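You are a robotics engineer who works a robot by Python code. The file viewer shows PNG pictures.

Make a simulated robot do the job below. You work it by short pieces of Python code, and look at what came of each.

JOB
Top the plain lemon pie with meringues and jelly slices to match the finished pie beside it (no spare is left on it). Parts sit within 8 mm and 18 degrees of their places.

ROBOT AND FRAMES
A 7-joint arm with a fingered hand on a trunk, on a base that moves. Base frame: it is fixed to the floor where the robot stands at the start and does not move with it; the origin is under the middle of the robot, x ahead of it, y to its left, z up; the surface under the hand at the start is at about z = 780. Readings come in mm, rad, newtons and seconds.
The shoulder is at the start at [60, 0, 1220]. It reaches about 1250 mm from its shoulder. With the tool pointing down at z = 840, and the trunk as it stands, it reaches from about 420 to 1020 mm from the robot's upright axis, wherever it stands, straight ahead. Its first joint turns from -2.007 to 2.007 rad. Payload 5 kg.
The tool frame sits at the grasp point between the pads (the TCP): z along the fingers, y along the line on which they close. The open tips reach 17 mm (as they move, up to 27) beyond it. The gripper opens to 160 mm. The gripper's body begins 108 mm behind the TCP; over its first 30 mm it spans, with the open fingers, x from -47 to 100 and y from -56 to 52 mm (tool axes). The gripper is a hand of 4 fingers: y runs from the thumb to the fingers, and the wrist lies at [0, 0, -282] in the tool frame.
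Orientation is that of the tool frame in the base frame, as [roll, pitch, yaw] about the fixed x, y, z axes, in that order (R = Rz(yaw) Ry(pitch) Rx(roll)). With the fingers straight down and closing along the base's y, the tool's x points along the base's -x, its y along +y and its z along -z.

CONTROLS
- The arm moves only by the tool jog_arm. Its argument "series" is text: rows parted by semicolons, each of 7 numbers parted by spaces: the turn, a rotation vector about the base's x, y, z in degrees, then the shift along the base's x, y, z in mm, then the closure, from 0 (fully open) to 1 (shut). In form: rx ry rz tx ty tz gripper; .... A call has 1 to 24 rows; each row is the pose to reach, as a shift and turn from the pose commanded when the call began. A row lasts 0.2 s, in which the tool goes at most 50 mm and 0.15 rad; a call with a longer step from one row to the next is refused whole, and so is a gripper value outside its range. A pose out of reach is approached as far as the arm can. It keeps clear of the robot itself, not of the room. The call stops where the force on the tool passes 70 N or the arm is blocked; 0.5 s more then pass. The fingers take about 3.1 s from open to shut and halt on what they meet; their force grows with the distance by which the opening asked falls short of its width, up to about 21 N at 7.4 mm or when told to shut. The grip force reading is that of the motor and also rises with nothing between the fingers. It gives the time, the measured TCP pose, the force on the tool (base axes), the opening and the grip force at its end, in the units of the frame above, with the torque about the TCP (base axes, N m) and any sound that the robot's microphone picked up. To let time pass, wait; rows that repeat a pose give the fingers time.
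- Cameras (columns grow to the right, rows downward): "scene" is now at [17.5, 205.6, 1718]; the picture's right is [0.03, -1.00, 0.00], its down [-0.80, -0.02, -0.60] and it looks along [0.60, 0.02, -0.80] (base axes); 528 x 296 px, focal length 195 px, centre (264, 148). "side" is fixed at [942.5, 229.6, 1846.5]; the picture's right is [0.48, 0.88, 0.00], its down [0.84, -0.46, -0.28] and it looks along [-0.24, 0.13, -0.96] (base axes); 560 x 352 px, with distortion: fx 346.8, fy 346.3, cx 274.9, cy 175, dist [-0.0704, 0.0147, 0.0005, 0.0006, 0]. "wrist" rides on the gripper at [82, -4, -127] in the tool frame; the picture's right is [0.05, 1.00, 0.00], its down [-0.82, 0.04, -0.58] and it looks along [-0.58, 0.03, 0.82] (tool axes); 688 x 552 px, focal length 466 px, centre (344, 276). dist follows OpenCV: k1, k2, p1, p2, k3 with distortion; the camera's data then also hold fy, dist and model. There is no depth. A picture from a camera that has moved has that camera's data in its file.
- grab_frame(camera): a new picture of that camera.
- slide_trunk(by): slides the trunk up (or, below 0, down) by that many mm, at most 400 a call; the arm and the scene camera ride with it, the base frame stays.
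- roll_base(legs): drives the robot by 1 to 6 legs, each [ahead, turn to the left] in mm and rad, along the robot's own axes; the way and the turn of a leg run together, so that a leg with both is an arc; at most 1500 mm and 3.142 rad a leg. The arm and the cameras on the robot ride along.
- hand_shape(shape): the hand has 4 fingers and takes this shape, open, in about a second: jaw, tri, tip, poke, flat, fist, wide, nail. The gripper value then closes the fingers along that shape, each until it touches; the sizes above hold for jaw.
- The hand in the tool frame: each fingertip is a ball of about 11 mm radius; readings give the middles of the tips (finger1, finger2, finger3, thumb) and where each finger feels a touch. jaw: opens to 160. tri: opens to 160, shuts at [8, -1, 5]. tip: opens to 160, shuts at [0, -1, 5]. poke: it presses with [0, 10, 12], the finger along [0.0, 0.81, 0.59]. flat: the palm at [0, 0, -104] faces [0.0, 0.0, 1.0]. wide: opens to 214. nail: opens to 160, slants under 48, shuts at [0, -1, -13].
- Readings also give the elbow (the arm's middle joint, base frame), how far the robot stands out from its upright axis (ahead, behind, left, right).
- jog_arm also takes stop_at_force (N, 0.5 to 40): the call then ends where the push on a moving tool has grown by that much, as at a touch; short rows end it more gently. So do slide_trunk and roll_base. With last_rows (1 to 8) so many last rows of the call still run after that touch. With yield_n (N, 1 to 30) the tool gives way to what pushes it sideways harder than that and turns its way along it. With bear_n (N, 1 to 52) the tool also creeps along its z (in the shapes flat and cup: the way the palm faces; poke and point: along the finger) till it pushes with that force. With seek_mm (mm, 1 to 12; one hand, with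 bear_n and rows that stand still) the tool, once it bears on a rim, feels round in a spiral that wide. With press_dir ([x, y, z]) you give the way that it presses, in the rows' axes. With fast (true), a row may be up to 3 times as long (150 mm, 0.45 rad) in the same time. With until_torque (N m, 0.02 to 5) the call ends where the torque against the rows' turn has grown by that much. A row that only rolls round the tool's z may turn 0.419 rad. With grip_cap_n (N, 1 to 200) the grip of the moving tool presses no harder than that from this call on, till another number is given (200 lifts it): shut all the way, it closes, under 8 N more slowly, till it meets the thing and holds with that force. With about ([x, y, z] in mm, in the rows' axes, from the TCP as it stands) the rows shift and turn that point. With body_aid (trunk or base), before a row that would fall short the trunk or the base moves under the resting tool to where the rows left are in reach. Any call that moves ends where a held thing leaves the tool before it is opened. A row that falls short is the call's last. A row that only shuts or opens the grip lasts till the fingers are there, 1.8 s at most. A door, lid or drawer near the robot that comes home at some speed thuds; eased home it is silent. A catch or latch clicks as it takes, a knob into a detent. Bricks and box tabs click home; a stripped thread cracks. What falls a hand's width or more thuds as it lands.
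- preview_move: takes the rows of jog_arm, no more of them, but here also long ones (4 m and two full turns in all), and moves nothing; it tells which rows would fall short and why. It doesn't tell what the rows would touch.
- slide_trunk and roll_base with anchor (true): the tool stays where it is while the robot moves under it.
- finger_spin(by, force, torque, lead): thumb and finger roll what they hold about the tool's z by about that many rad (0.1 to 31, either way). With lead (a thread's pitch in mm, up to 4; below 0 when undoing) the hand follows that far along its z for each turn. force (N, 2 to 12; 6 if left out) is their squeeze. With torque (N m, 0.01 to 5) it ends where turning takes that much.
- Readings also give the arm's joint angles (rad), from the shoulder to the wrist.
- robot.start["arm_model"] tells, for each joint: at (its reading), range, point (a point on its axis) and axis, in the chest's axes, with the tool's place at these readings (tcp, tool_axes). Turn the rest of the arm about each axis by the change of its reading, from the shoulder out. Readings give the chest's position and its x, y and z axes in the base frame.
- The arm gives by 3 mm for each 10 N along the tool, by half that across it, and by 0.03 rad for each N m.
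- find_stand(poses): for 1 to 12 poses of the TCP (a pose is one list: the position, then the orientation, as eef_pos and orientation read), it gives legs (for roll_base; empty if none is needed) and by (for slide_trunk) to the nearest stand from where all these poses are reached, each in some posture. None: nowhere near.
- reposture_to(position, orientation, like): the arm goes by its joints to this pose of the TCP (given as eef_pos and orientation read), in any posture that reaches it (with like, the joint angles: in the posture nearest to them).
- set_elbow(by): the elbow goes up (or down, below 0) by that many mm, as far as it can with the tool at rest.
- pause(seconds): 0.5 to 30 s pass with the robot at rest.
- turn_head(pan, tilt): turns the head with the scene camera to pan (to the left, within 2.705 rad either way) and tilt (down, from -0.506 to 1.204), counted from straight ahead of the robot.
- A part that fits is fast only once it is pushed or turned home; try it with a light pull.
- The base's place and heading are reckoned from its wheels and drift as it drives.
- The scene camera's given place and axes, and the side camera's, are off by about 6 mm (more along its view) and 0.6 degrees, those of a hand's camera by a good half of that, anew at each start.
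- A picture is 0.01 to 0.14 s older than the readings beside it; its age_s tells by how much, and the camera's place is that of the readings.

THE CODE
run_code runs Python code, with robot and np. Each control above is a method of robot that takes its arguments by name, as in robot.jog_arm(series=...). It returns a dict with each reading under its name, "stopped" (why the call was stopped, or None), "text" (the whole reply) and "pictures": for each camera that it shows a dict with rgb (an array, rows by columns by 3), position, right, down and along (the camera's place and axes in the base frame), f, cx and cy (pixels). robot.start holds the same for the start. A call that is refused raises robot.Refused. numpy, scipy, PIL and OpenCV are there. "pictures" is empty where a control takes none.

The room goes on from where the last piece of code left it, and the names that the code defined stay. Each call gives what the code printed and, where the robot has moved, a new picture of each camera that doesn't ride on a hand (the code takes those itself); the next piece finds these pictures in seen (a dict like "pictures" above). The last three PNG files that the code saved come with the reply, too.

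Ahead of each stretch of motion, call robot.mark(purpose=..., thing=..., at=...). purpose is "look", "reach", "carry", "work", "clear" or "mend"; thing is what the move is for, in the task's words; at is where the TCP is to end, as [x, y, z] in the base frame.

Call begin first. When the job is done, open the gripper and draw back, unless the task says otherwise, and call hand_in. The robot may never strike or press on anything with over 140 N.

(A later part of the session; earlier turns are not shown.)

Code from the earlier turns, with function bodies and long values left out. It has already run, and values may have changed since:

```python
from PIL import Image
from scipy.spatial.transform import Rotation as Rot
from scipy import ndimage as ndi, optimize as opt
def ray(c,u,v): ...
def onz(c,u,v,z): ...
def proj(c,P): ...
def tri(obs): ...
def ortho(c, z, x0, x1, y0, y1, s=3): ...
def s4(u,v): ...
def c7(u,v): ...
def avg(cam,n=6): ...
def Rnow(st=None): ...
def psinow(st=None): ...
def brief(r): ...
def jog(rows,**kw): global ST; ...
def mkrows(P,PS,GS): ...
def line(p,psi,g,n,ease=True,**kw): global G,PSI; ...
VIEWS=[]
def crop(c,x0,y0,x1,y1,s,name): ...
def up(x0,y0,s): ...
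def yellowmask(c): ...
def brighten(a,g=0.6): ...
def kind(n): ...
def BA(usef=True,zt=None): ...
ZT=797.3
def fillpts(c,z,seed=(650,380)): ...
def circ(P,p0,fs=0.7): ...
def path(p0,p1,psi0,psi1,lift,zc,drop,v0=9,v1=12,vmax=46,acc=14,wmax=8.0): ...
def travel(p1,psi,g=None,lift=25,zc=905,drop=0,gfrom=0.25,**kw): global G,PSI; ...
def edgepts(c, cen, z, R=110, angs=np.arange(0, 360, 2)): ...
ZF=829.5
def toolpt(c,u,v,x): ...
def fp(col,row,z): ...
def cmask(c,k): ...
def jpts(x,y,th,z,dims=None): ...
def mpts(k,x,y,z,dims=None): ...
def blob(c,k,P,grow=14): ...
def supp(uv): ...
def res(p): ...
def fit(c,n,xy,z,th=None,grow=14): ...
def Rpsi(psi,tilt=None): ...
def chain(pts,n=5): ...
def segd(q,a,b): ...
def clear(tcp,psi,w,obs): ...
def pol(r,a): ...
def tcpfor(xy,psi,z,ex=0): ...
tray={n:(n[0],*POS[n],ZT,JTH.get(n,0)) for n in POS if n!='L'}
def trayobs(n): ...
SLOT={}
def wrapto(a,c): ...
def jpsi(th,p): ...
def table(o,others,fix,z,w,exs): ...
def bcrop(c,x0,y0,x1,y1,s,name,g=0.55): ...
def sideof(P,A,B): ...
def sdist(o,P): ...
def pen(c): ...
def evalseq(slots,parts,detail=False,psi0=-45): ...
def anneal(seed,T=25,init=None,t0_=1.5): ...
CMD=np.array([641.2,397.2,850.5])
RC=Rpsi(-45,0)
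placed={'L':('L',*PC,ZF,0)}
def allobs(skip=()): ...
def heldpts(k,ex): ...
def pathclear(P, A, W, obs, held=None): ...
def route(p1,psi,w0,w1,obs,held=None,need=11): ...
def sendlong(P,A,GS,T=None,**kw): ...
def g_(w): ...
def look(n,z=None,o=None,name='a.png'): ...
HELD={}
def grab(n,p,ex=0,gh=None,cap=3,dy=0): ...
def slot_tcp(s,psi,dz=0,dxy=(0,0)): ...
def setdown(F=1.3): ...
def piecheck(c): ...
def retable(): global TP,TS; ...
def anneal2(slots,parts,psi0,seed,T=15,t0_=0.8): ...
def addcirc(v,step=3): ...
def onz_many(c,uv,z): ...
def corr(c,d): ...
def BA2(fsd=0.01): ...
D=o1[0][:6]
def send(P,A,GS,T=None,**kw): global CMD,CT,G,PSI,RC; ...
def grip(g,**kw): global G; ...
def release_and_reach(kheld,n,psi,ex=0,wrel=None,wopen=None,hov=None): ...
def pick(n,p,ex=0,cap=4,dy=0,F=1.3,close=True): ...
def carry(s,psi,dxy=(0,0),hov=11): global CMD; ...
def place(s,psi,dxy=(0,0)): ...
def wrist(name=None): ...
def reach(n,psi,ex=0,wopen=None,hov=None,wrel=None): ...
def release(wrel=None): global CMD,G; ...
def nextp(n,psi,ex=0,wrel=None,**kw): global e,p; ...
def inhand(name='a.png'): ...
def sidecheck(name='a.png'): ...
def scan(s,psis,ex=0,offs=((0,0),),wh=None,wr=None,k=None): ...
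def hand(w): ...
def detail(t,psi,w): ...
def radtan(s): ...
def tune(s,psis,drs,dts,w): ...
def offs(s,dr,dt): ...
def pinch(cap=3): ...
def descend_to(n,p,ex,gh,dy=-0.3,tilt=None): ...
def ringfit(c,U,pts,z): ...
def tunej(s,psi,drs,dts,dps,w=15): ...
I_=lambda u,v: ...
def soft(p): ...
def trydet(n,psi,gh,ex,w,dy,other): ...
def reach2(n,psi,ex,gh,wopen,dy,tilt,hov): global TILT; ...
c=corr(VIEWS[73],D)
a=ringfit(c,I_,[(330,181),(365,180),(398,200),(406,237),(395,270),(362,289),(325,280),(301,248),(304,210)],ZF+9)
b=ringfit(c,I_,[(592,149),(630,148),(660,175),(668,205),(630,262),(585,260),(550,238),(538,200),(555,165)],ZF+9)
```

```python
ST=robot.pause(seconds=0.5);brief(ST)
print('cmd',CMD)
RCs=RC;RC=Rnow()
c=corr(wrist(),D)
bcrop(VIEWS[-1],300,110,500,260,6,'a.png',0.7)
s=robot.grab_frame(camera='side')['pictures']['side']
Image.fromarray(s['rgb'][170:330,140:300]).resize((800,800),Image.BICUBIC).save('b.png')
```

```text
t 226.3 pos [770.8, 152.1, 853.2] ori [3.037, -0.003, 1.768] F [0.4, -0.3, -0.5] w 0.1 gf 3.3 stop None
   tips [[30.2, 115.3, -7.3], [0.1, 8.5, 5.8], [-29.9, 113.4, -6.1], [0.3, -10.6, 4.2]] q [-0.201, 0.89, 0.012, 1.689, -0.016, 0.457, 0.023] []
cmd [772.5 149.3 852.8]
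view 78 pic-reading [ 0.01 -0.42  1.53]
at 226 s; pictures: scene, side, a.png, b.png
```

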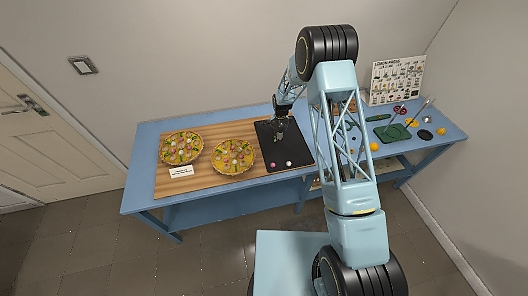

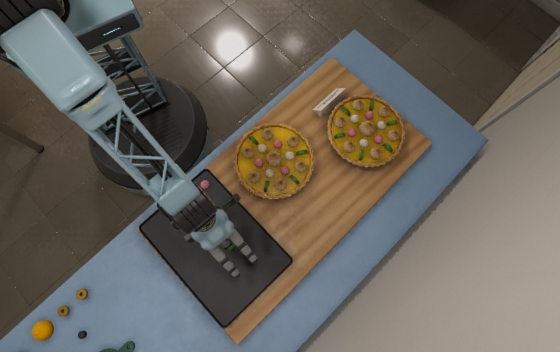

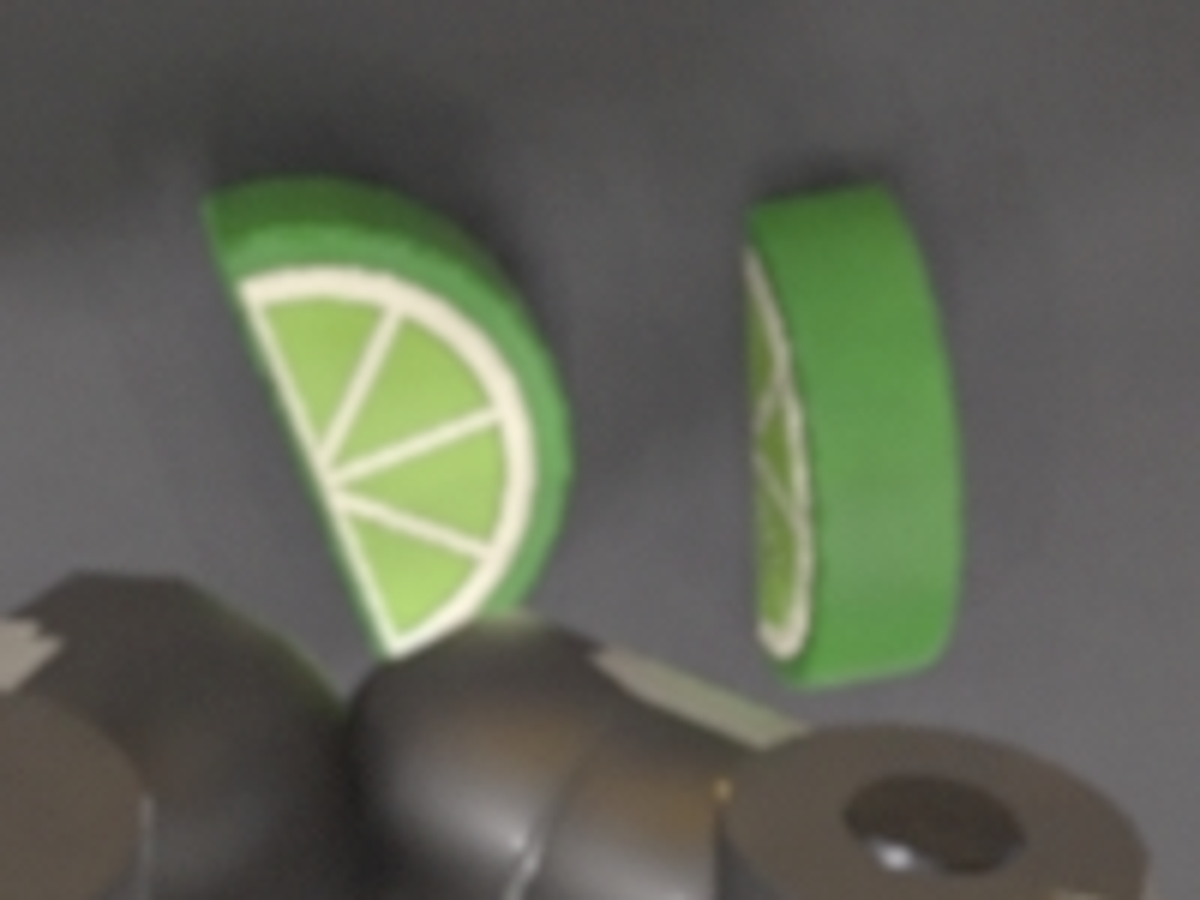

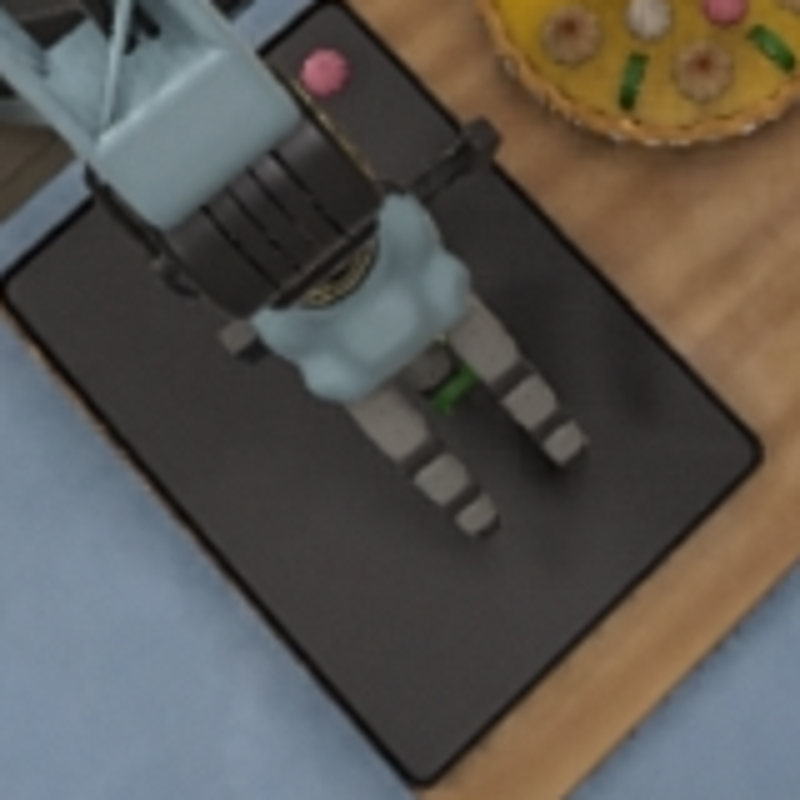

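```python
U=up(300,110,6)
def flatpose(c,U,cen,e1,e2,z=None):
    z=z or ZT+10.5
    C=onz(c,*U(*cen),z)[:2];A=onz(c,*U(*e1),z)[:2];B=onz(c,*U(*e2),z)[:2]
    return C,np.degrees(np.arctan2(*(B-A)[::-1])),np.linalg.norm(A-C)
print(flatpose(c,U,(322,482),(222,250),(385,660)))
print('apex',onz(c,*U(552,392),ZT+10.5),'low corner',onz(c,*U(203,200),ZT),'top corner',onz(c,*U(222,250),ZT+10.5))
print(fit(c,'J5',tray['J5'][1:3],ZT,tray['J5'][4])[:2])
print(c['tcp'],c['tcp_pic'],psinow())
```

```text
(array([775.53, 154.  ]), np.float64(-55.47623895802229), np.float64(17.565467029401567))
apex [788.92 163.28 807.8 ] low corner [765.   167.61 797.3 ] top corner [765.18 168.19 807.8 ]
(array([812.75, 160.23, -66.99]), 0.7941853755093812)
[770.8 152.1 853.2] [770.81 151.68 854.73] -78.719105792285
at 226 s; pictures: none, as the robot has not moved
```

```python
CMD=np.array([770.8,151.9,853.8]);PSI=-78.7;CT=6.0;RC=Rot.from_matrix(VIEWS[-1]['R']);G=1.0;TILT=0.0
tray['J5']=('J',813.2,159.6,ZT,-67.3)
C4=np.array([775.5,154.0]);w=24.;psi=-68.
ty=Rpsi(psi).as_matrix()[:2,1];dirv=lambda a:np.array([np.cos(np.radians(a)),np.sin(np.radians(a))])
t0=C4+32.5*dirv(68)-(w/2+10.3)*ty
t1=t0+34*dirv(242)
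print(t0,t1,clear(np.r_[t0,ZT+20.5],psi,w,allobs()))
robot.mark(purpose='mend',thing='jelly slice',at=[*map(float,t1),ZT+20.5])
g=float(g_(w));m=(CMD[:2]+t0)/2
send([[*m,851],[*t0,845],[*t0,838],[*t0,836]],[-73,psi,psi,psi],[g]*4,[3,0,0,0])
wrist('a.png')
```

```text
[767.   175.78] [751.04 145.76] [np.float64(8.873473302540713), np.float64(26.37750569678648)]
t 227.4 pos [768.5, 176.3, 837.0] ori [3.14, -0.005, 1.959] F [0.3, 0.2, 0.1] w 23.4 gf 0.1 stop None
   tips [[29.6, 124.2, -15.2], [0.1, 23.3, 5.3], [-29.7, 124.4, -14.3], [0.1, -24.8, 5.0]] q [-0.202, 0.955, 0.058, 1.585, -0.075, 0.602, -0.093] []
   err [1.5  0.52 1.  ] rot [0.3  0.02 0.24]
view 79 pic-reading [0.16 0.61 0.6 ]
at 227 s; pictures: scene, side, a.png
```

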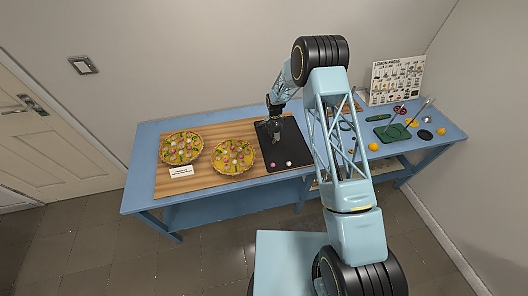

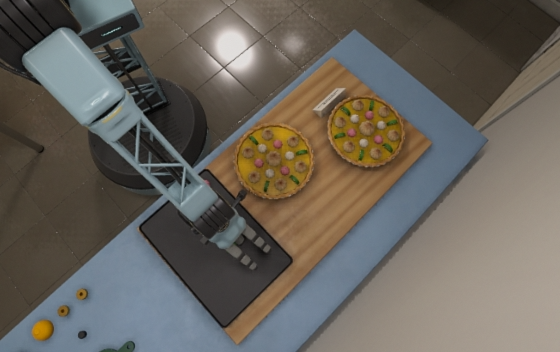

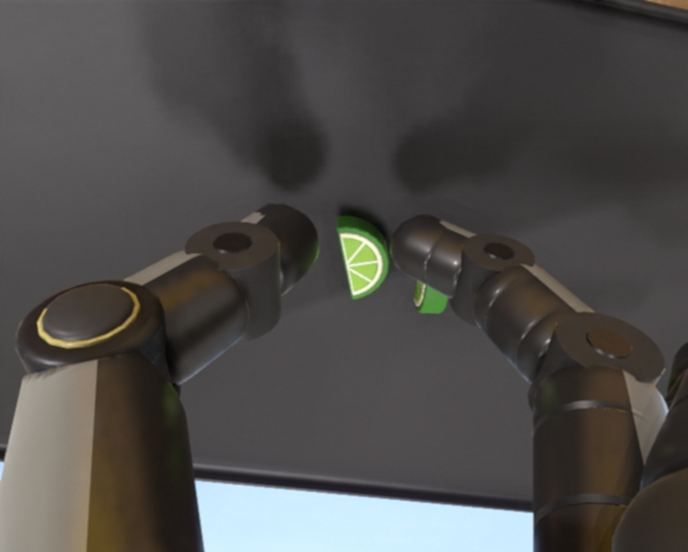

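```python
z=ZT+20.3
P=[[*t0,zz] for zz in (831,826,821.5,818.8,z)]+[[*(t0+(t1-t0)*a),z] for a in np.arange(1,9)/8]
r=send(P,[psi]*len(P),[G]*len(P),stop_at_force=2.5)
wrist('a.png')
```

```text
t 230.4 pos [751.0, 147.5, 819.3] ori [3.138, -0.005, 1.959] F [-0.2, 0.9, -0.2] w 23.6 gf 0.0 stop None
   tips [[29.6, 124.2, -15.2], [0.1, 23.3, 5.3], [-29.7, 124.4, -14.3], [0.1, -24.8, 5.0]] q [-0.166, 0.955, 0.058, 1.649, -0.082, 0.538, -0.119] []
   err [-0.04  1.74  1.7 ] rot [ 0.34 -0.08  0.24]
view 80 pic-reading [ 1.46  0.75 -0.37]
at 231 s; pictures: scene, side, a.png
```

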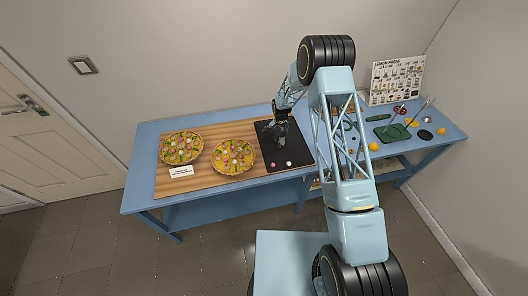

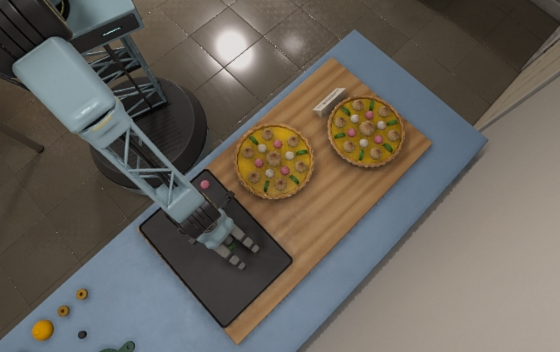

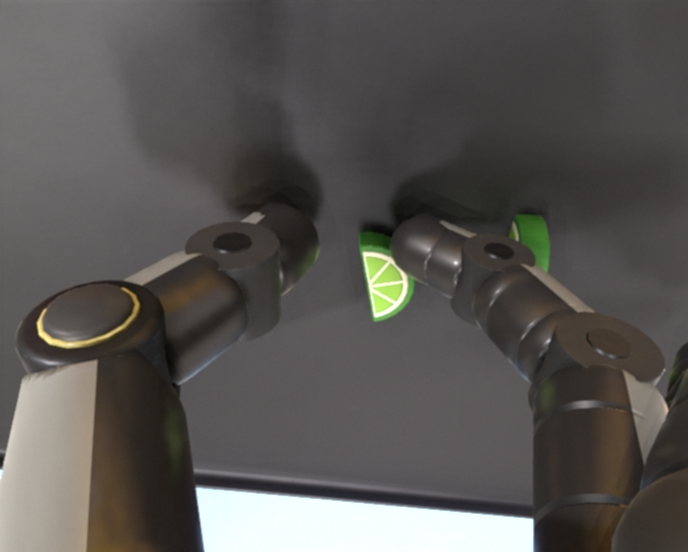

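```python
c=corr(VIEWS[-1],D)
C4,TH4,_=flatpose(c,I_,(369,285),(361,249),(375,320));print(C4,TH4,_)
robot.mark(purpose='reach',thing='jelly slice',at=[*map(float,tray['J5'][1:3]),ZT+20.5])
psi=-67.3;t=tcpfor(tray['J5'][1:3],psi,ZT+44,5.5)
P,A=path(CMD,t,PSI,psi,20,850,0)
send(P,A,[G]*len(P))
p,e=look('J5')
```

```text
[765.3  130.74] -54.28116475954502 16.021108312708535
t 232.0 pos [817.2, 153.1, 840.2] ori [-3.138, 0.004, 1.97] F [0.0, 0.6, 0.1] w 23.7 gf 0.1 stop None
   tips [[29.6, 124.2, -15.2], [0.1, 23.3, 5.3], [-29.7, 124.4, -14.3], [0.1, -24.8, 5.0]] q [-0.162, 1.012, 0.059, 1.438, -0.086, 0.696, -0.138] []
   err [ 0.68 -1.93 -1.1 ] rot [-0.29  0.1   0.17]
view 81 pic-reading [-0.36  0.1  -0.38]
fit J5 [813.79 159.42 -67.66] rms 1.1 shift [ 0.59 -0.18]
at 232 s; pictures: scene, side, a.png
```

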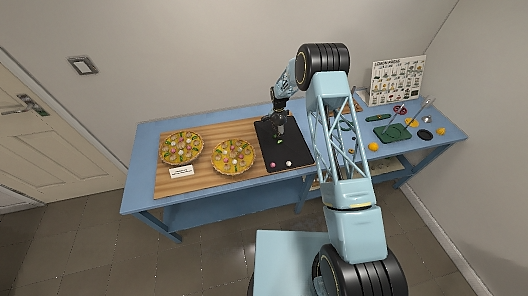

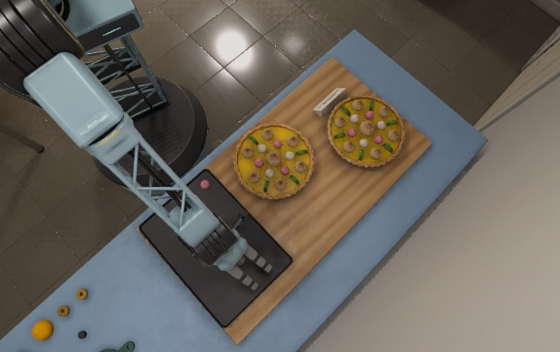

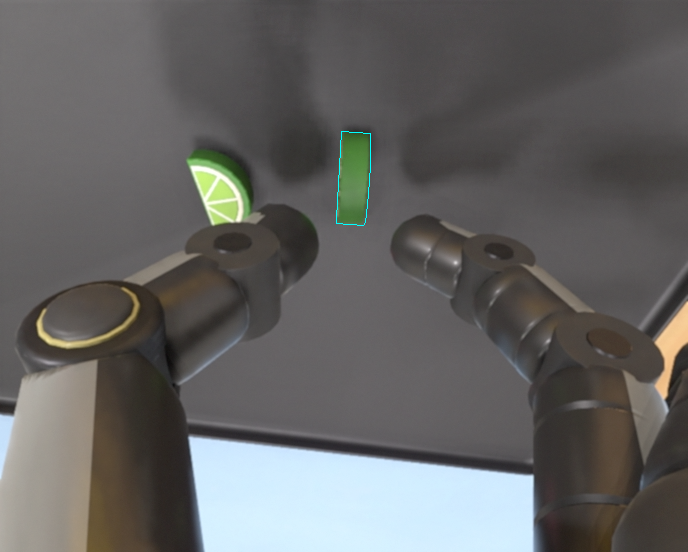

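```python
G=float(g_(18))
if descend_to('J5',p,5.5,20.6):
    ok=pinch(3)
else: wrist('c.png')
bcrop(VIEWS[-1],200,120,460,320,4,'b.png',0.7)
```

```text
clearance [93.9 26.9]
t 233.6 pos [816.4, 154.2, 817.7] ori [3.14, -0.002, 1.961] F [0.3, -0.5, 0.2] w 18.5 gf 0.0 stop None
   tips [[29.6, 124.2, -15.2], [0.0, 19.3, 6.7], [-30.3, 121.5, -11.6], [0.2, -21.8, 4.5]] q [-0.161, 1.044, 0.063, 1.431, -0.08, 0.668, -0.134] []
   err [-0.02 -1.59 -0.2 ] rot [ 0.14 -0.04  0.02]
t 234.9 pos [816.3, 154.3, 817.6] ori [3.14, -0.002, 1.961] F [0.7, 0.6, -1.5] w 4.8 gf 2.8 stop None
   tips [[30.0, 117.2, -8.2], [0.1, 12.1, 7.1], [-29.9, 116.8, -9.1], [0.3, -16.8, 4.3]] q [-0.161, 1.044, 0.063, 1.431, -0.08, 0.668, -0.134] [('touch', [None, [0.5, 4.2, 6.0], None, [0.2, -6.2, 4.4]])]
view 82 pic-reading [ 0.53 -0.16 -0.5 ]
in hand: offset (unturned axes) [ 0.46 -0.17] turn 0.5114516074053768 rms 2.2
pinch ok True
at 235 s; pictures: scene, side, c.png, b.png
```

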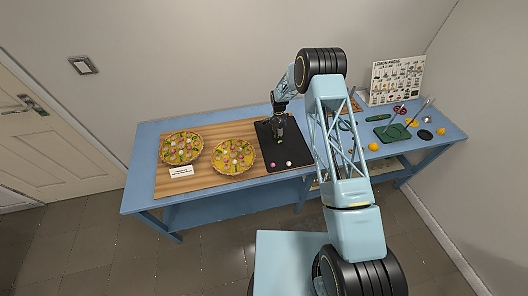

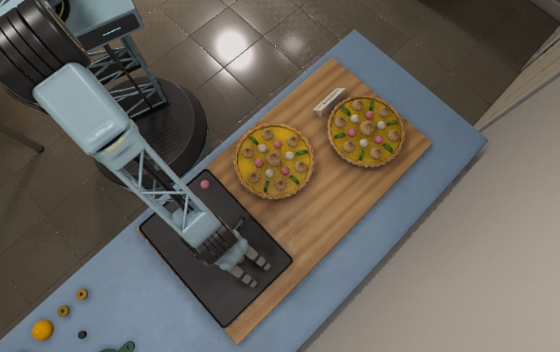

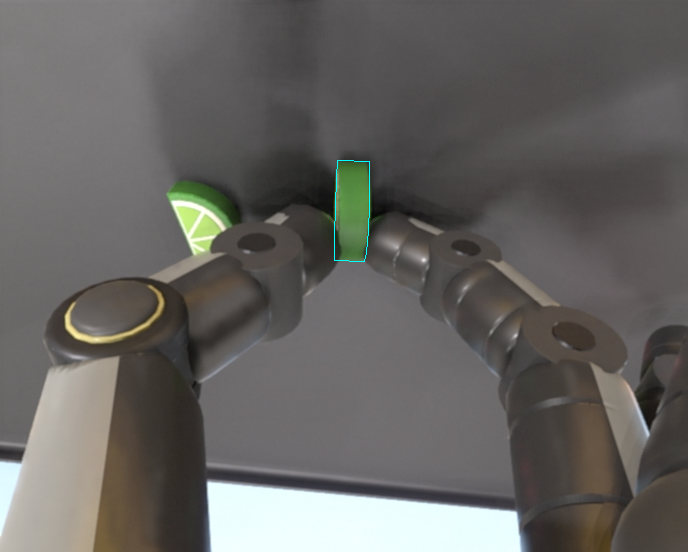

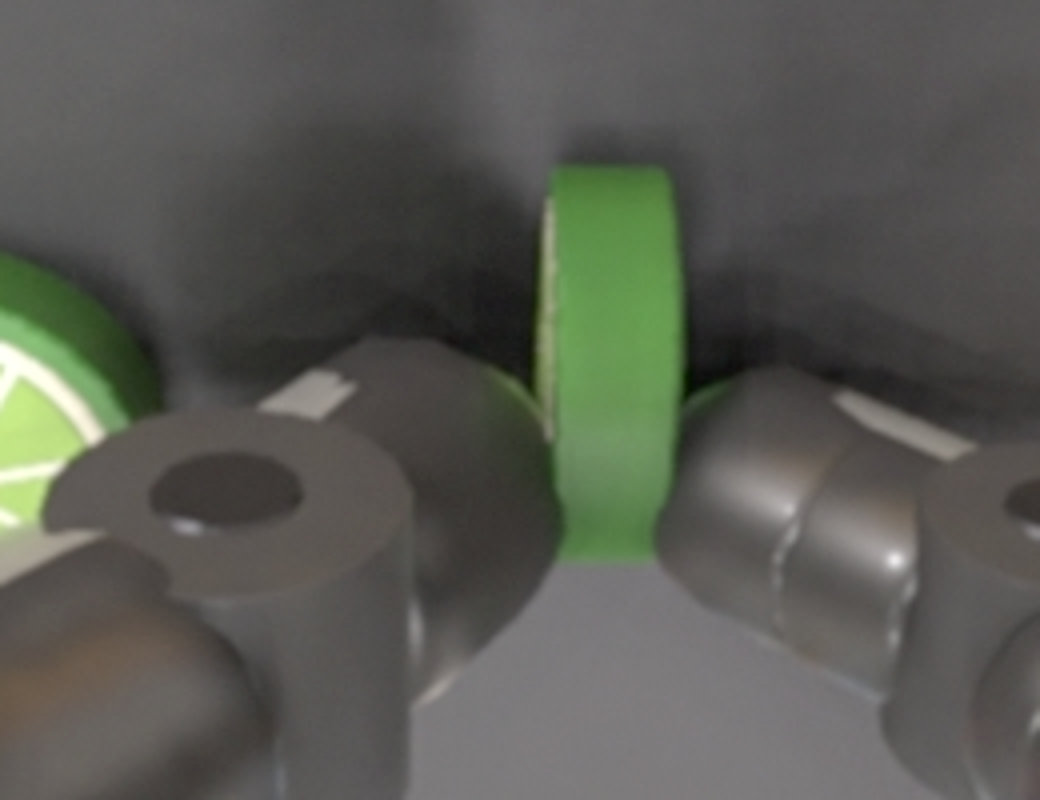

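```python
HELD['off']=np.array([0.3,0.2]);HELD['dth']=0
tunej('j4',-104,(0,1),(-1,0,1,2),(-2,0,2,4),6)
HELD['dth']=-1.5
r=carry('j4',-104,offs('j4',1,1.0),hov=16)
wrist('a.png')
```

```text
(2.6, 1, 0, -2, [(2.6, 'm3', 'T'), (2.7, 'm4', 'F'), (6.2, 'rim', 'T')])
(2.2, 1, -1, 0, [(2.2, 'm3', 'T'), (2.7, 'm4', 'F'), (5.6, 'rim', 'T')])
(2.2, 1, 0, 0, [(2.2, 'm4', 'F'), (3.0, 'm3', 'T'), (5.8, 'rim', 'T')])
(2.1, 1, -1, 2, [(2.1, 'm4', 'F'), (2.7, 'm3', 'T'), (5.2, 'rim', 'T')])
(2.1, 1, 1, -2, [(2.1, 'm4', 'F'), (3.3, 'm3', 'T'), (6.1, 'rim', 'F')])
(2.0, 0, 0, -2, [(2.0, 'm3', 'T'), (2.0, 'm4', 'F'), (6.9, 'rim', 'I')])
nominal [(1.5, 0, 0, 0, [(1.5, 'm4', 'F'), (2.4, 'm3', 'T'), (5.9, 'rim', 'I')])]
place clearance [0.5 5.7] [-2.1  5.7]
route (20, 905, 12, np.float64(11.0)) rows 9
t 237.4 pos [621.5, 303.2, 865.0] ori [-3.14, 0.0, 1.357] F [-0.1, 0.0, 0.3] w 4.8 gf 2.6 stop None
   tips [[29.4, 115.8, -7.7], [0.5, 13.8, 7.5], [-30.4, 112.3, -5.9], [0.3, -16.8, 4.3]] q [-0.562, 0.805, -0.087, 1.864, 0.14, 0.48, 0.593] [('touch', [None, [-0.3, 4.2, 7.0], None, [-0.3, -5.8, 4.7]])]
   err [ 1.51 -1.73 -0.92] rot [0.02 0.09 0.05]
view 83 pic-reading [ 0.7  -0.14  0.06]
at 237 s; pictures: scene, side, a.png
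```

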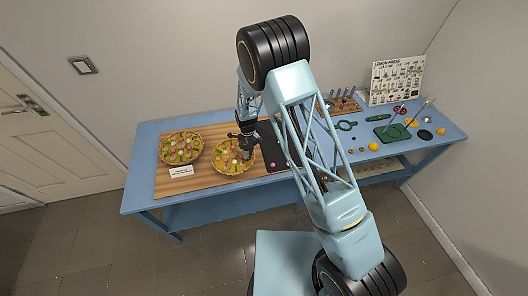

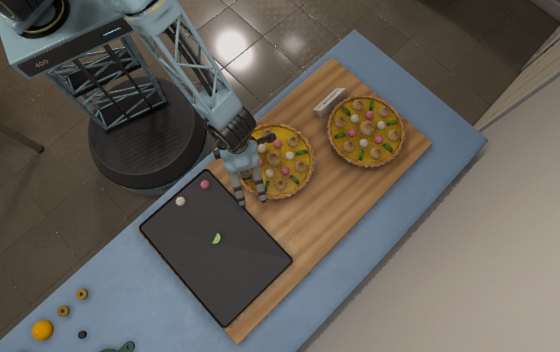

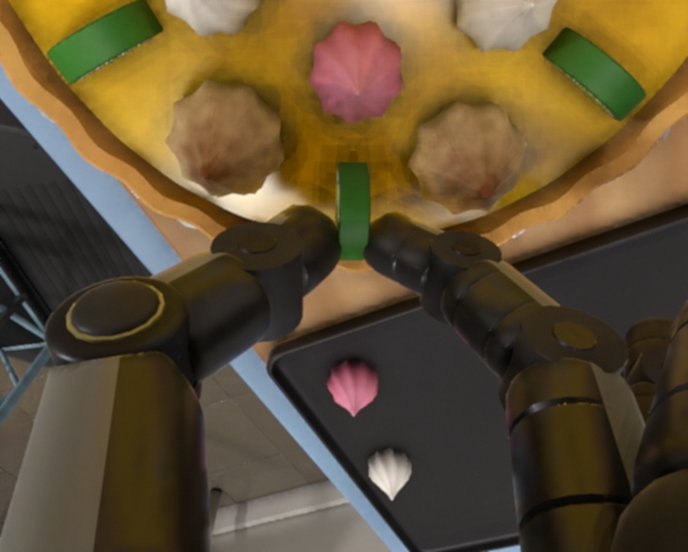

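```python
c=corr(VIEWS[-1],D)
a=ringfit(c,I_,[(208,80),(247,85),(278,113),(284,155),(257,192),(220,196),(188,177),(166,140),(175,104)],ZF+9)
b=ringfit(c,I_,[(456,100),(495,104),(524,140),(521,178),(492,208),(453,213),(422,192),(409,160),(420,125)],ZF+9)
print(a,b,piecheck(c),'tcp',c['tcp'],'cmd',CMD)
def relcheck(s,nb,shift=(0,0)):
    sv=dict(placed)
    for k,v in nb.items(): placed[k]=('M',*v[:2],ZF,0)
    t=np.r_[c['tcp'][:2],ZF+HELD['gh']];rad,tan=radtan(s);ty=Rpsi(PSI).as_matrix()[:2,1]
    tp=np.array(ST['fingertips']);mid=(tp[1,1]-10.3+tp[3,1]+12.5)/2
    for dr in (-1,0,1):
        for dt in (-3,-2,-1,0,1): print(dr,dt,detail(t+np.r_[dr*rad+dt*tan+mid*ty,0],PSI,6.5))
    q=t[:2]+(Rpsi(PSI).as_matrix()@[HELD['ex']-HELD['off'][0],-1.3+HELD['off'][1],0])[:2]-SLOT[s][1:3]
    print('slice now: radial',q@rad,'tangential',q@tan,'target-cmd',slot_tcp(s,PSI,0,HELD['dxy'])[:2]-CMD[:2])
    placed.clear();placed.update(sv)
relcheck('j4',dict(m3=a,m4=b))
```

```text
[583.82 336.94  20.  ] [663.29 317.32  20.4 ] (array([640.55, 397.51, 111.67]), 20) tcp [621.5 303.2 865. ] cmd [620.29 304.58 865.64]
-1 -3 [(2.3, 'm4', 'F'), (2.8, 'm3', 'T'), (5.0, 'rim', 'T')]
-1 -2 [(1.8, 'm4', 'F'), (3.5, 'm3', 'T'), (5.2, 'rim', 'T')]
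-1 -1 [(1.3, 'm4', 'F'), (4.3, 'm3', 'T'), (5.3, 'rim', 'T')]
-1 0 [(0.7, 'm4', 'F'), (5.1, 'm3', 'T'), (5.4, 'rim', 'T')]
-1 1 [(0.1, 'm4', 'F'), (5.5, 'rim', 'T'), (5.8, 'm3', 'T')]
0 -3 [(3.0, 'm4', 'F'), (3.5, 'm3', 'T'), (4.2, 'rim', 'T')]
0 -2 [(2.5, 'm4', 'F'), (4.2, 'm3', 'T'), (4.3, 'rim', 'T')]
0 -1 [(1.9, 'm4', 'F'), (4.4, 'rim', 'T'), (4.9, 'm3', 'T')]
0 0 [(1.3, 'm4', 'F'), (4.5, 'rim', 'T'), (5.7, 'm3', 'T')]
0 1 [(0.8, 'm4', 'F'), (4.6, 'rim', 'T'), (6.5, 'm3', 'T')]
1 -3 [(3.3, 'rim', 'T'), (3.7, 'm4', 'F'), (4.1, 'm3', 'T')]
1 -2 [(3.2, 'm4', 'F'), (3.4, 'rim', 'T'), (4.9, 'm3', 'T')]
1 -1 [(2.6, 'm4', 'F'), (3.5, 'rim', 'T'), (5.6, 'm3', 'T')]
1 0 [(2.0, 'm4', 'F'), (3.6, 'rim', 'T'), (6.3, 'm3', 'T')]
1 1 [(1.4, 'm4', 'F'), (3.8, 'rim', 'T'), (7.1, 'm3', 'T')]
slice now: radial 2.3197080689886143 tangential 2.879670624936123 target-cmd [-0.3   0.35]
at 237 s; pictures: none, as the robot has not moved
```

```python
HELD['dxy']=offs('j4',0.8,-0.6)
r=setdown(); wrist('a.png')
```

```text
t 239.4 pos [618.5, 305.2, 848.4] ori [-3.14, 0.0, 1.358] F [0.1, 0.7, 1.8] w 4.8 gf 3.4 stop stopped in row 7: the force on the tool changed by as much as was asked; the commanded pose now lies on the row's line, as far along as the tool got
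   tips [[29.4, 115.8, -7.7], [0.5, 13.8, 7.5], [-30.4, 112.3, -5.9], [0.3, -16.8, 4.3]] q [-0.564, 0.829, -0.082, 1.862, 0.141, 0.457, 0.593] [('touch', [None, [-0.1, 4.6, 6.1], None, [-0.3, -5.3, 4.0]])]
   err [ 0.02 -0.31  0.  ] rot [0.02 0.09 0.11]
set down: TCP -1.5200000000000955 mm over the planned height
view 84 pic-reading [0.7  0.37 1.29]
at 239 s; pictures: scene, side, a.png
```

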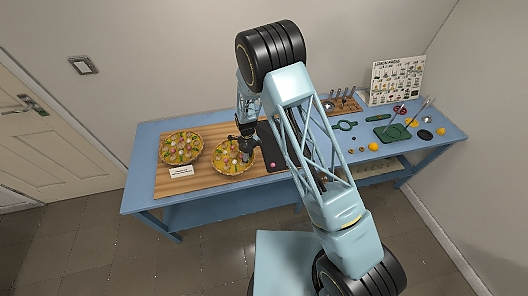

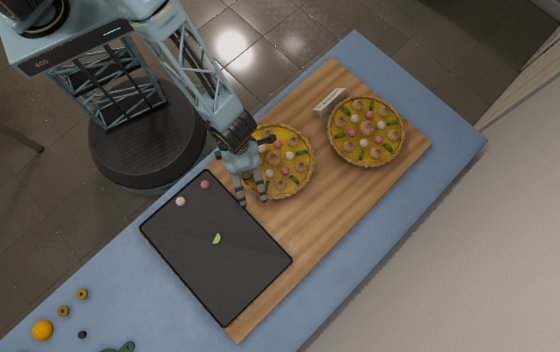

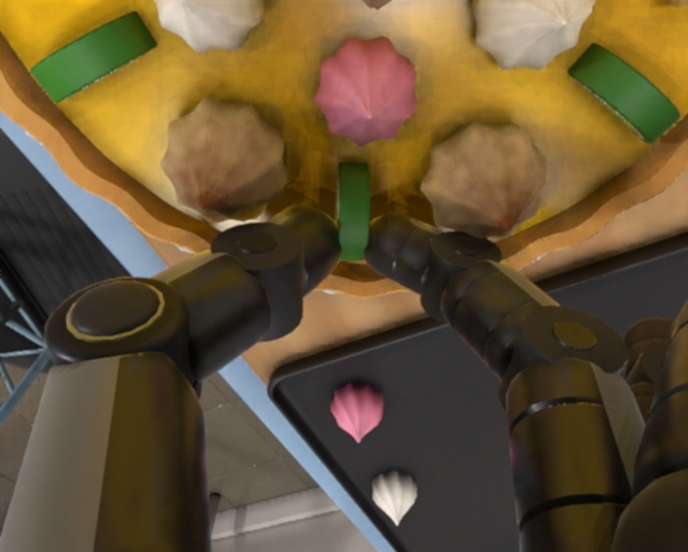

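```python
if release(15.5):
    w=22.;psi=-55.
    n_=dirv(psi+90);t=C4+(1.0+w/2+12.5)*n_
    p1=np.r_[t,ZT+46]
    P,A,W=route(p1,psi,15.5,w,allobs())
    robot.mark(purpose='mend',thing='jelly slice',at=[*map(float,t),ZT+27.])
    sendlong(P,A,g_(W))
    wrist('a.png')
    bcrop(VIEWS[-1],220,120,420,280,5,'c.png',0.7)
```

```text
t 241.0 pos [620.0, 305.6, 850.2] ori [-3.14, 0.0, 1.358] F [-0.4, 0.2, 0.1] w 15.6 gf 0.2 stop None
   tips [[29.6, 119.6, -11.4], [0.1, 18.0, 5.8], [-29.9, 122.7, -12.6], [0.1, -20.7, 4.1]] q [-0.564, 0.829, -0.082, 1.862, 0.141, 0.459, 0.593] []
view 85 pic-reading [-0.73 -0.6  -0.65]
route (32, 885, 0, np.float64(13.2)) rows 10
t 243.5 pos [785.4, 145.0, 843.4] ori [-3.141, 0.0, 2.179] F [0.3, -0.6, 0.2] w 20.5 gf 0.1 stop None
   tips [[29.8, 125.8, -15.3], [0.0, 20.8, 6.2], [-29.5, 125.5, -14.8], [0.1, -22.6, 4.7]] q [-0.115, 0.962, 0.12, 1.555, -0.168, 0.635, -0.288] []
   err [0.04 0.21 0.1 ] rot [-0.02  0.03 -0.15]
view 86 pic-reading [0.18 0.33 0.34]
at 243 s; pictures: scene, side, b.png, a.png, c.png
```

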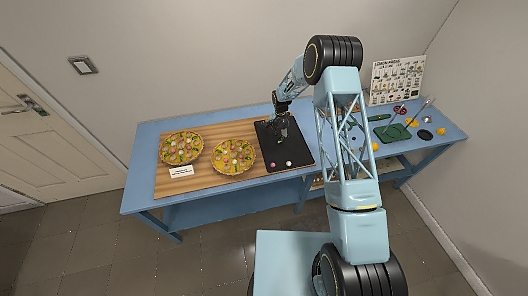

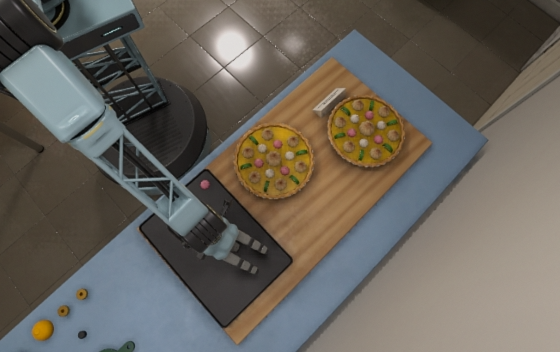

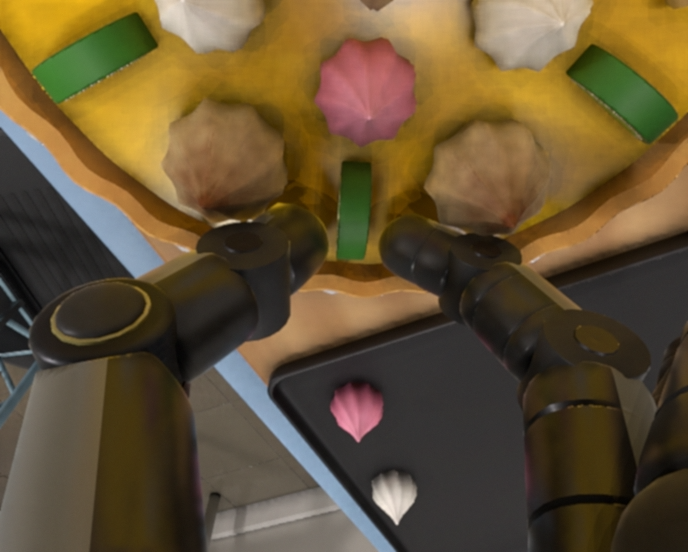

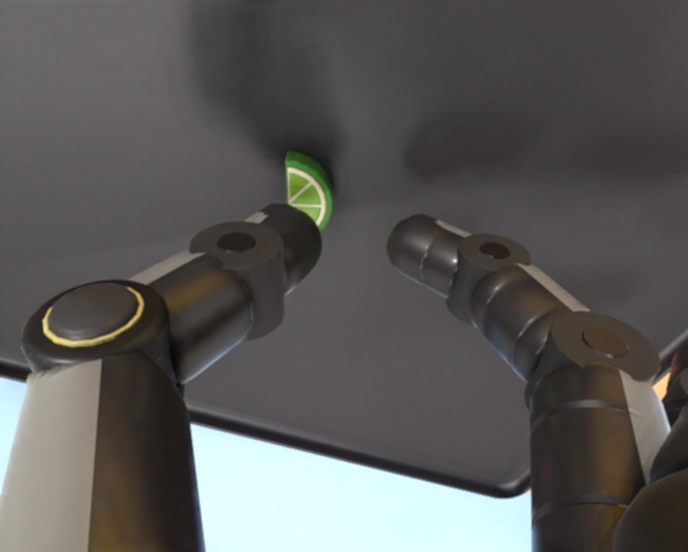

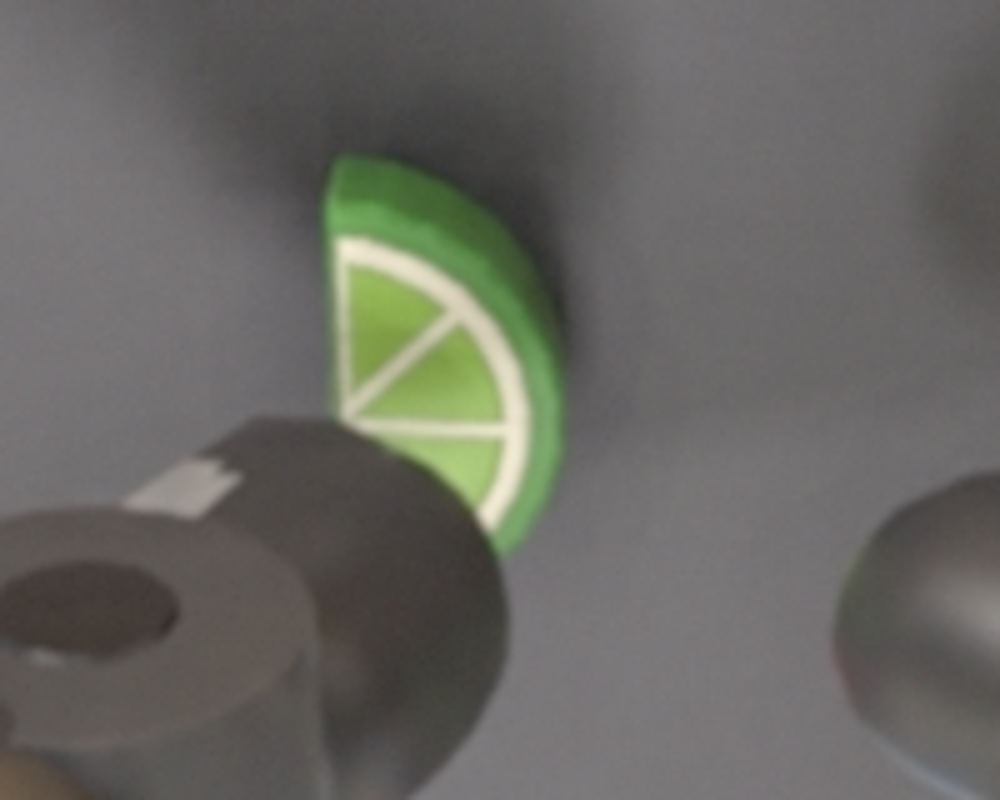

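```python
c=corr(VIEWS[-1],D);U=up(220,120,5)
A_=onz(c,*U(323,207),ZT+10.5);B_=onz(c,*U(331,421),ZT+10.5);AP=onz(c,*U(563,432),ZT+10.5);LO=onz(c,*U(340,155),ZT)
tl=lambda P:c['R'].T@(P-c['tcp'])
print(A_,B_,np.degrees(np.arctan2(*(B_-A_)[1::-1])),'tool',tl(A_),tl(B_),tl(AP),tl(LO),ST['fingertips'][3])
print('spoke',np.degrees(np.arctan2(*(onz(c,*U(510,431),ZT+10.5)-onz(c,*U(350,425),ZT+10.5))[1::-1])))
```

```text
[755.14 143.01 807.8 ] [765.15 128.96 807.8 ] -54.52590510419162 tool [ 15.65 -25.97  35.6 ] [ -1.6  -25.78  35.6 ] [-1.64 -7.9  35.6 ] [ 15.61 -25.77  46.1 ] [0.1, -22.6, 4.7]
spoke 35.33199250280556
at 243 s; pictures: none, as the robot has not moved
```

```python
Rm=Rpsi(PSI).as_matrix();ex_,ey_=Rm[:,0],Rm[:,1]
t=CMD+ex_*(-1.6)+ey_*(-2.0)
zs=ZT+np.array([41,36,32,29.5,27.5,26,24.5])
r=send([[t[0],t[1],z] for z in zs],[PSI]*7,[G]*7,stop_at_force=1.2)
print('h',r['eef_pos'][2]-ZT)
wrist('a.png');bcrop(VIEWS[-1],200,140,420,300,5,'c.png',0.6)
```

```text
t 245.6 pos [784.4, 141.7, 822.6] ori [3.14, 0.002, 2.179] F [-0.4, 0.5, 0.4] w 20.5 gf 0.1 stop stopped in row 7: the force on the tool changed by as much as was asked; the commanded pose now lies on the row's line, as far along as the tool got
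   tips [[29.8, 125.8, -15.3], [0.0, 20.8, 6.2], [-29.5, 125.5, -14.8], [-0.2, -22.6, 4.1]] q [-0.115, 0.988, 0.115, 1.552, -0.171, 0.609, -0.288] [('touch', [None, None, None, [-0.2, -22.0, 16.7]])]
   err [-0.25 -0.67  0.  ] rot [-0.04 -0.14 -0.15]
h 25.300000000000068
view 87 pic-reading [-0.7  -0.02  2.75]
at 246 s; pictures: scene, side, a.png, c.png
```

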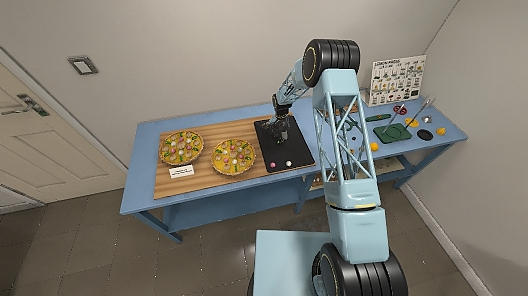

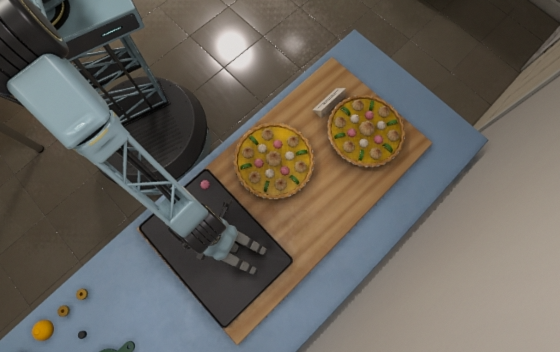

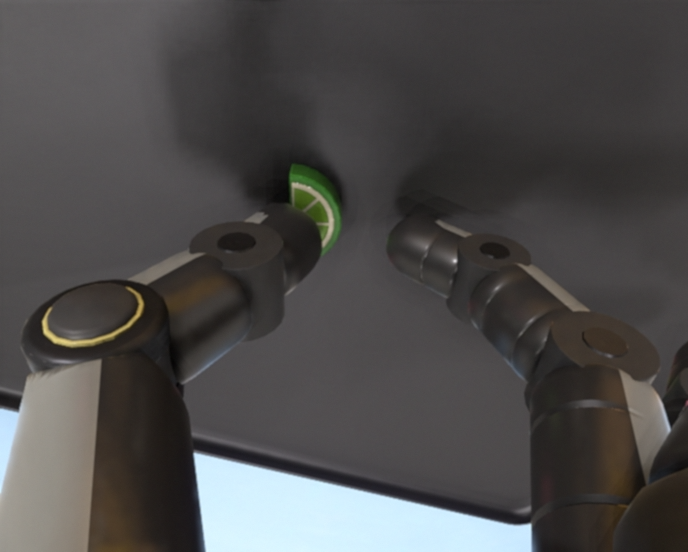

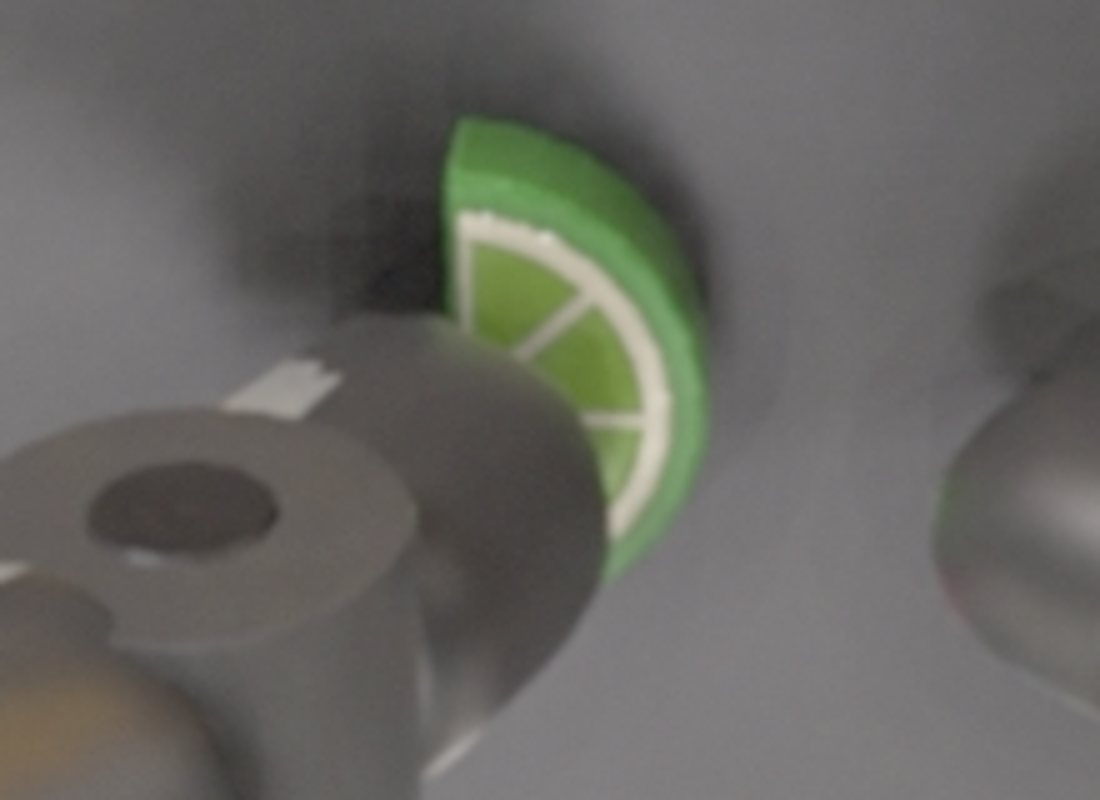

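```python
c=corr(VIEWS[-1],D);U=up(200,140,5)
def ontoolz(c,uv,z):
    o=c['R'].T@(c['position']-c['tcp']);d=c['R'].T@ray(c,*uv);return o+d*(z-o[2])/d[2]
print(ontoolz(c,U(445,180),16.7),ontoolz(c,U(450,315),16.7),ontoolz(c,U(706,420),16.7))
def rel(steps,g=None,**kw):
    global CMD
    rows=[[0,0,0,*(ey_*a+np.array([0,0,b])),G if g is None else g[i]] for i,(a,b) in enumerate(steps)]
    r=jog(rows,**kw);CMD=CMD+ey_*steps[-1][0];CMD[2]=r['eef_pos'][2];print('h',r['eef_pos'][2]-ZT);return r
r=rel([(0,-0.6),(0,-0.8),(-1,-0.8),(-2.5,-0.8),(-4,-0.9),(-5.5,-1.1),(-7,-1.4),(-8,-1.6)],bear_n=1.5)
print(r['text'].split('\n')[-1])
wrist('a.png');bcrop(VIEWS[-1],200,140,420,300,5,'c.png',0.6)
```

```text
[ 18.39 -22.49  16.7 ] [  8.61 -22.34  16.7 ] [ 1.37 -4.61 16.7 ]
t 247.6 pos [776.8, 136.5, 821.0] ori [3.14, 0.002, 2.179] F [-0.2, -0.6, 0.4] w 21.4 gf 0.0 stop None
   tips [[29.8, 125.8, -15.3], [0.0, 20.8, 6.2], [-29.5, 125.5, -14.8], [0.1, -24.7, 4.9]] q [-0.11, 0.983, 0.115, 1.576, -0.173, 0.592, -0.29] [('touch', [None, None, None, [0.0, -16.3, 14.3]])]
h 23.700000000000045
head pan, tilt: [0.028, 0.929]
view 88 pic-reading [0.57 0.21 2.36]
at 248 s; pictures: scene, side, a.png, c.png
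```

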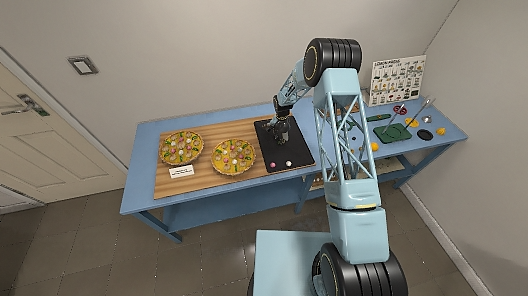

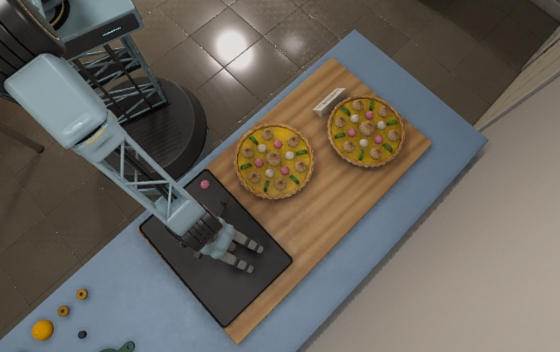

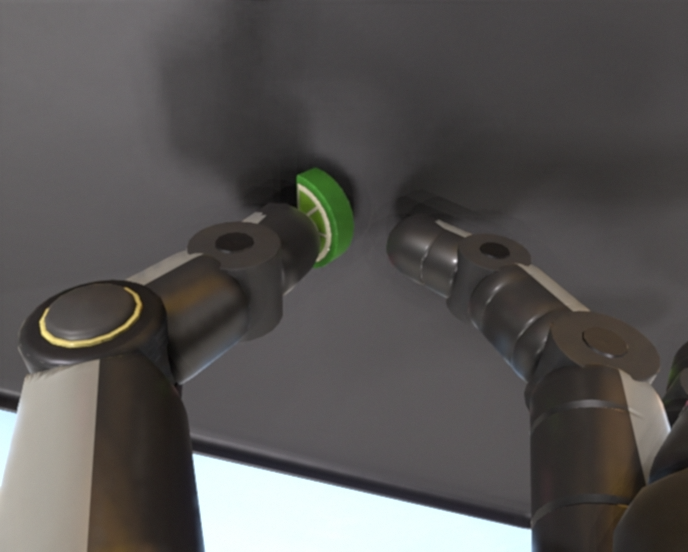

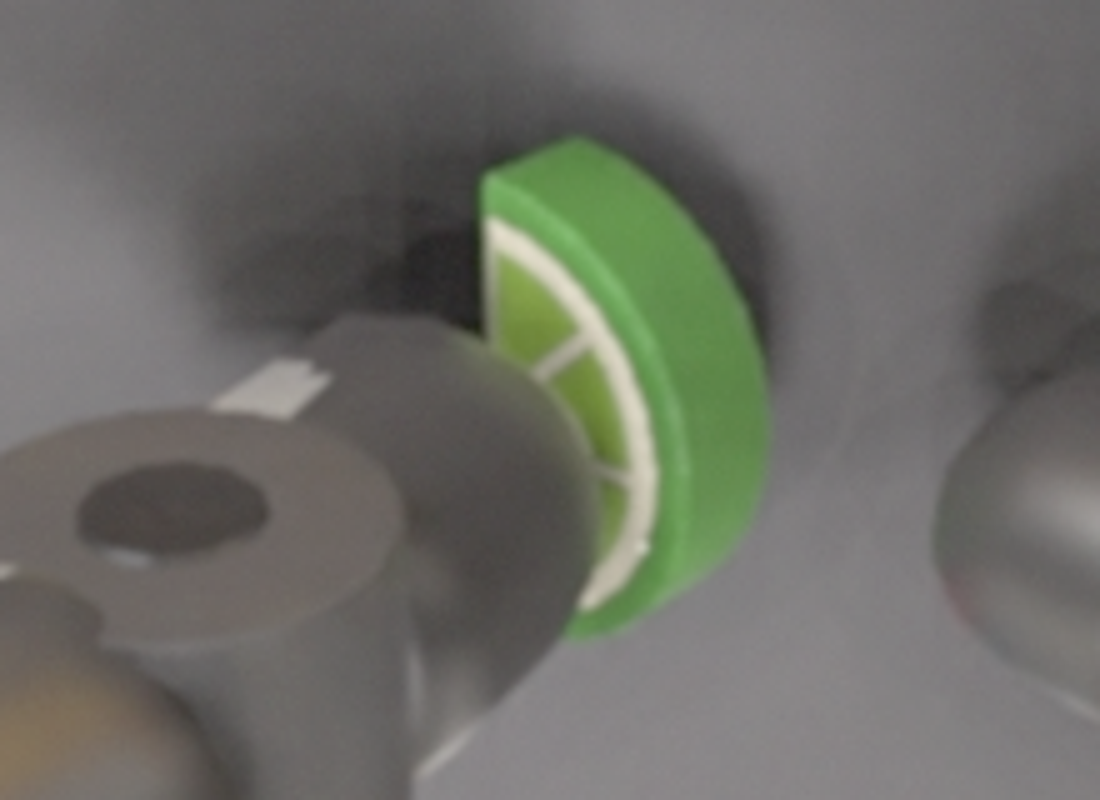

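```python
def rollangle(c,lo,hi,h):
    P=ontoolz(c,lo,h)
    f=lambda a:proj(c,c['tcp']+c['R']@(P+[0,-10.5*np.sin(a),-10.5*np.cos(a)]))-hi
    s=opt.least_squares(lambda x:f(x[0]),[0.6]);return P,np.degrees(s.x[0]),s.fun
c=corr(VIEWS[-1],D);print(rollangle(c,U(578,138),np.array(U(483,178)),25))
r=rel([(-1,-0.6),(-2,-1.3),(-3,-2.0),(-4,-2.8)],bear_n=1.2)
wrist('a.png');bcrop(VIEWS[-1],200,140,420,300,5,'c.png',0.6)
```

```text
(array([ 18.26, -14.21,  25.  ]), np.float64(34.52233455329457), array([-0.54,  1.54]))
t 248.7 pos [774.7, 135.0, 820.4] ori [-3.141, 0.002, 2.179] F [-0.4, -0.2, 0.4] w 21.6 gf 0.0 stop None
   tips [[29.8, 125.8, -15.3], [0.0, 20.8, 6.2], [-29.5, 125.5, -14.8], [0.1, -24.7, 4.9]] q [-0.108, 0.981, 0.113, 1.587, -0.173, 0.583, -0.291] [('touch', [None, None, None, [0.3, -14.7, 11.8]])]
h 23.100000000000023
view 89 pic-reading [-0.93 -1.11 -0.11]
at 249 s; pictures: scene, side, a.png, c.png
```

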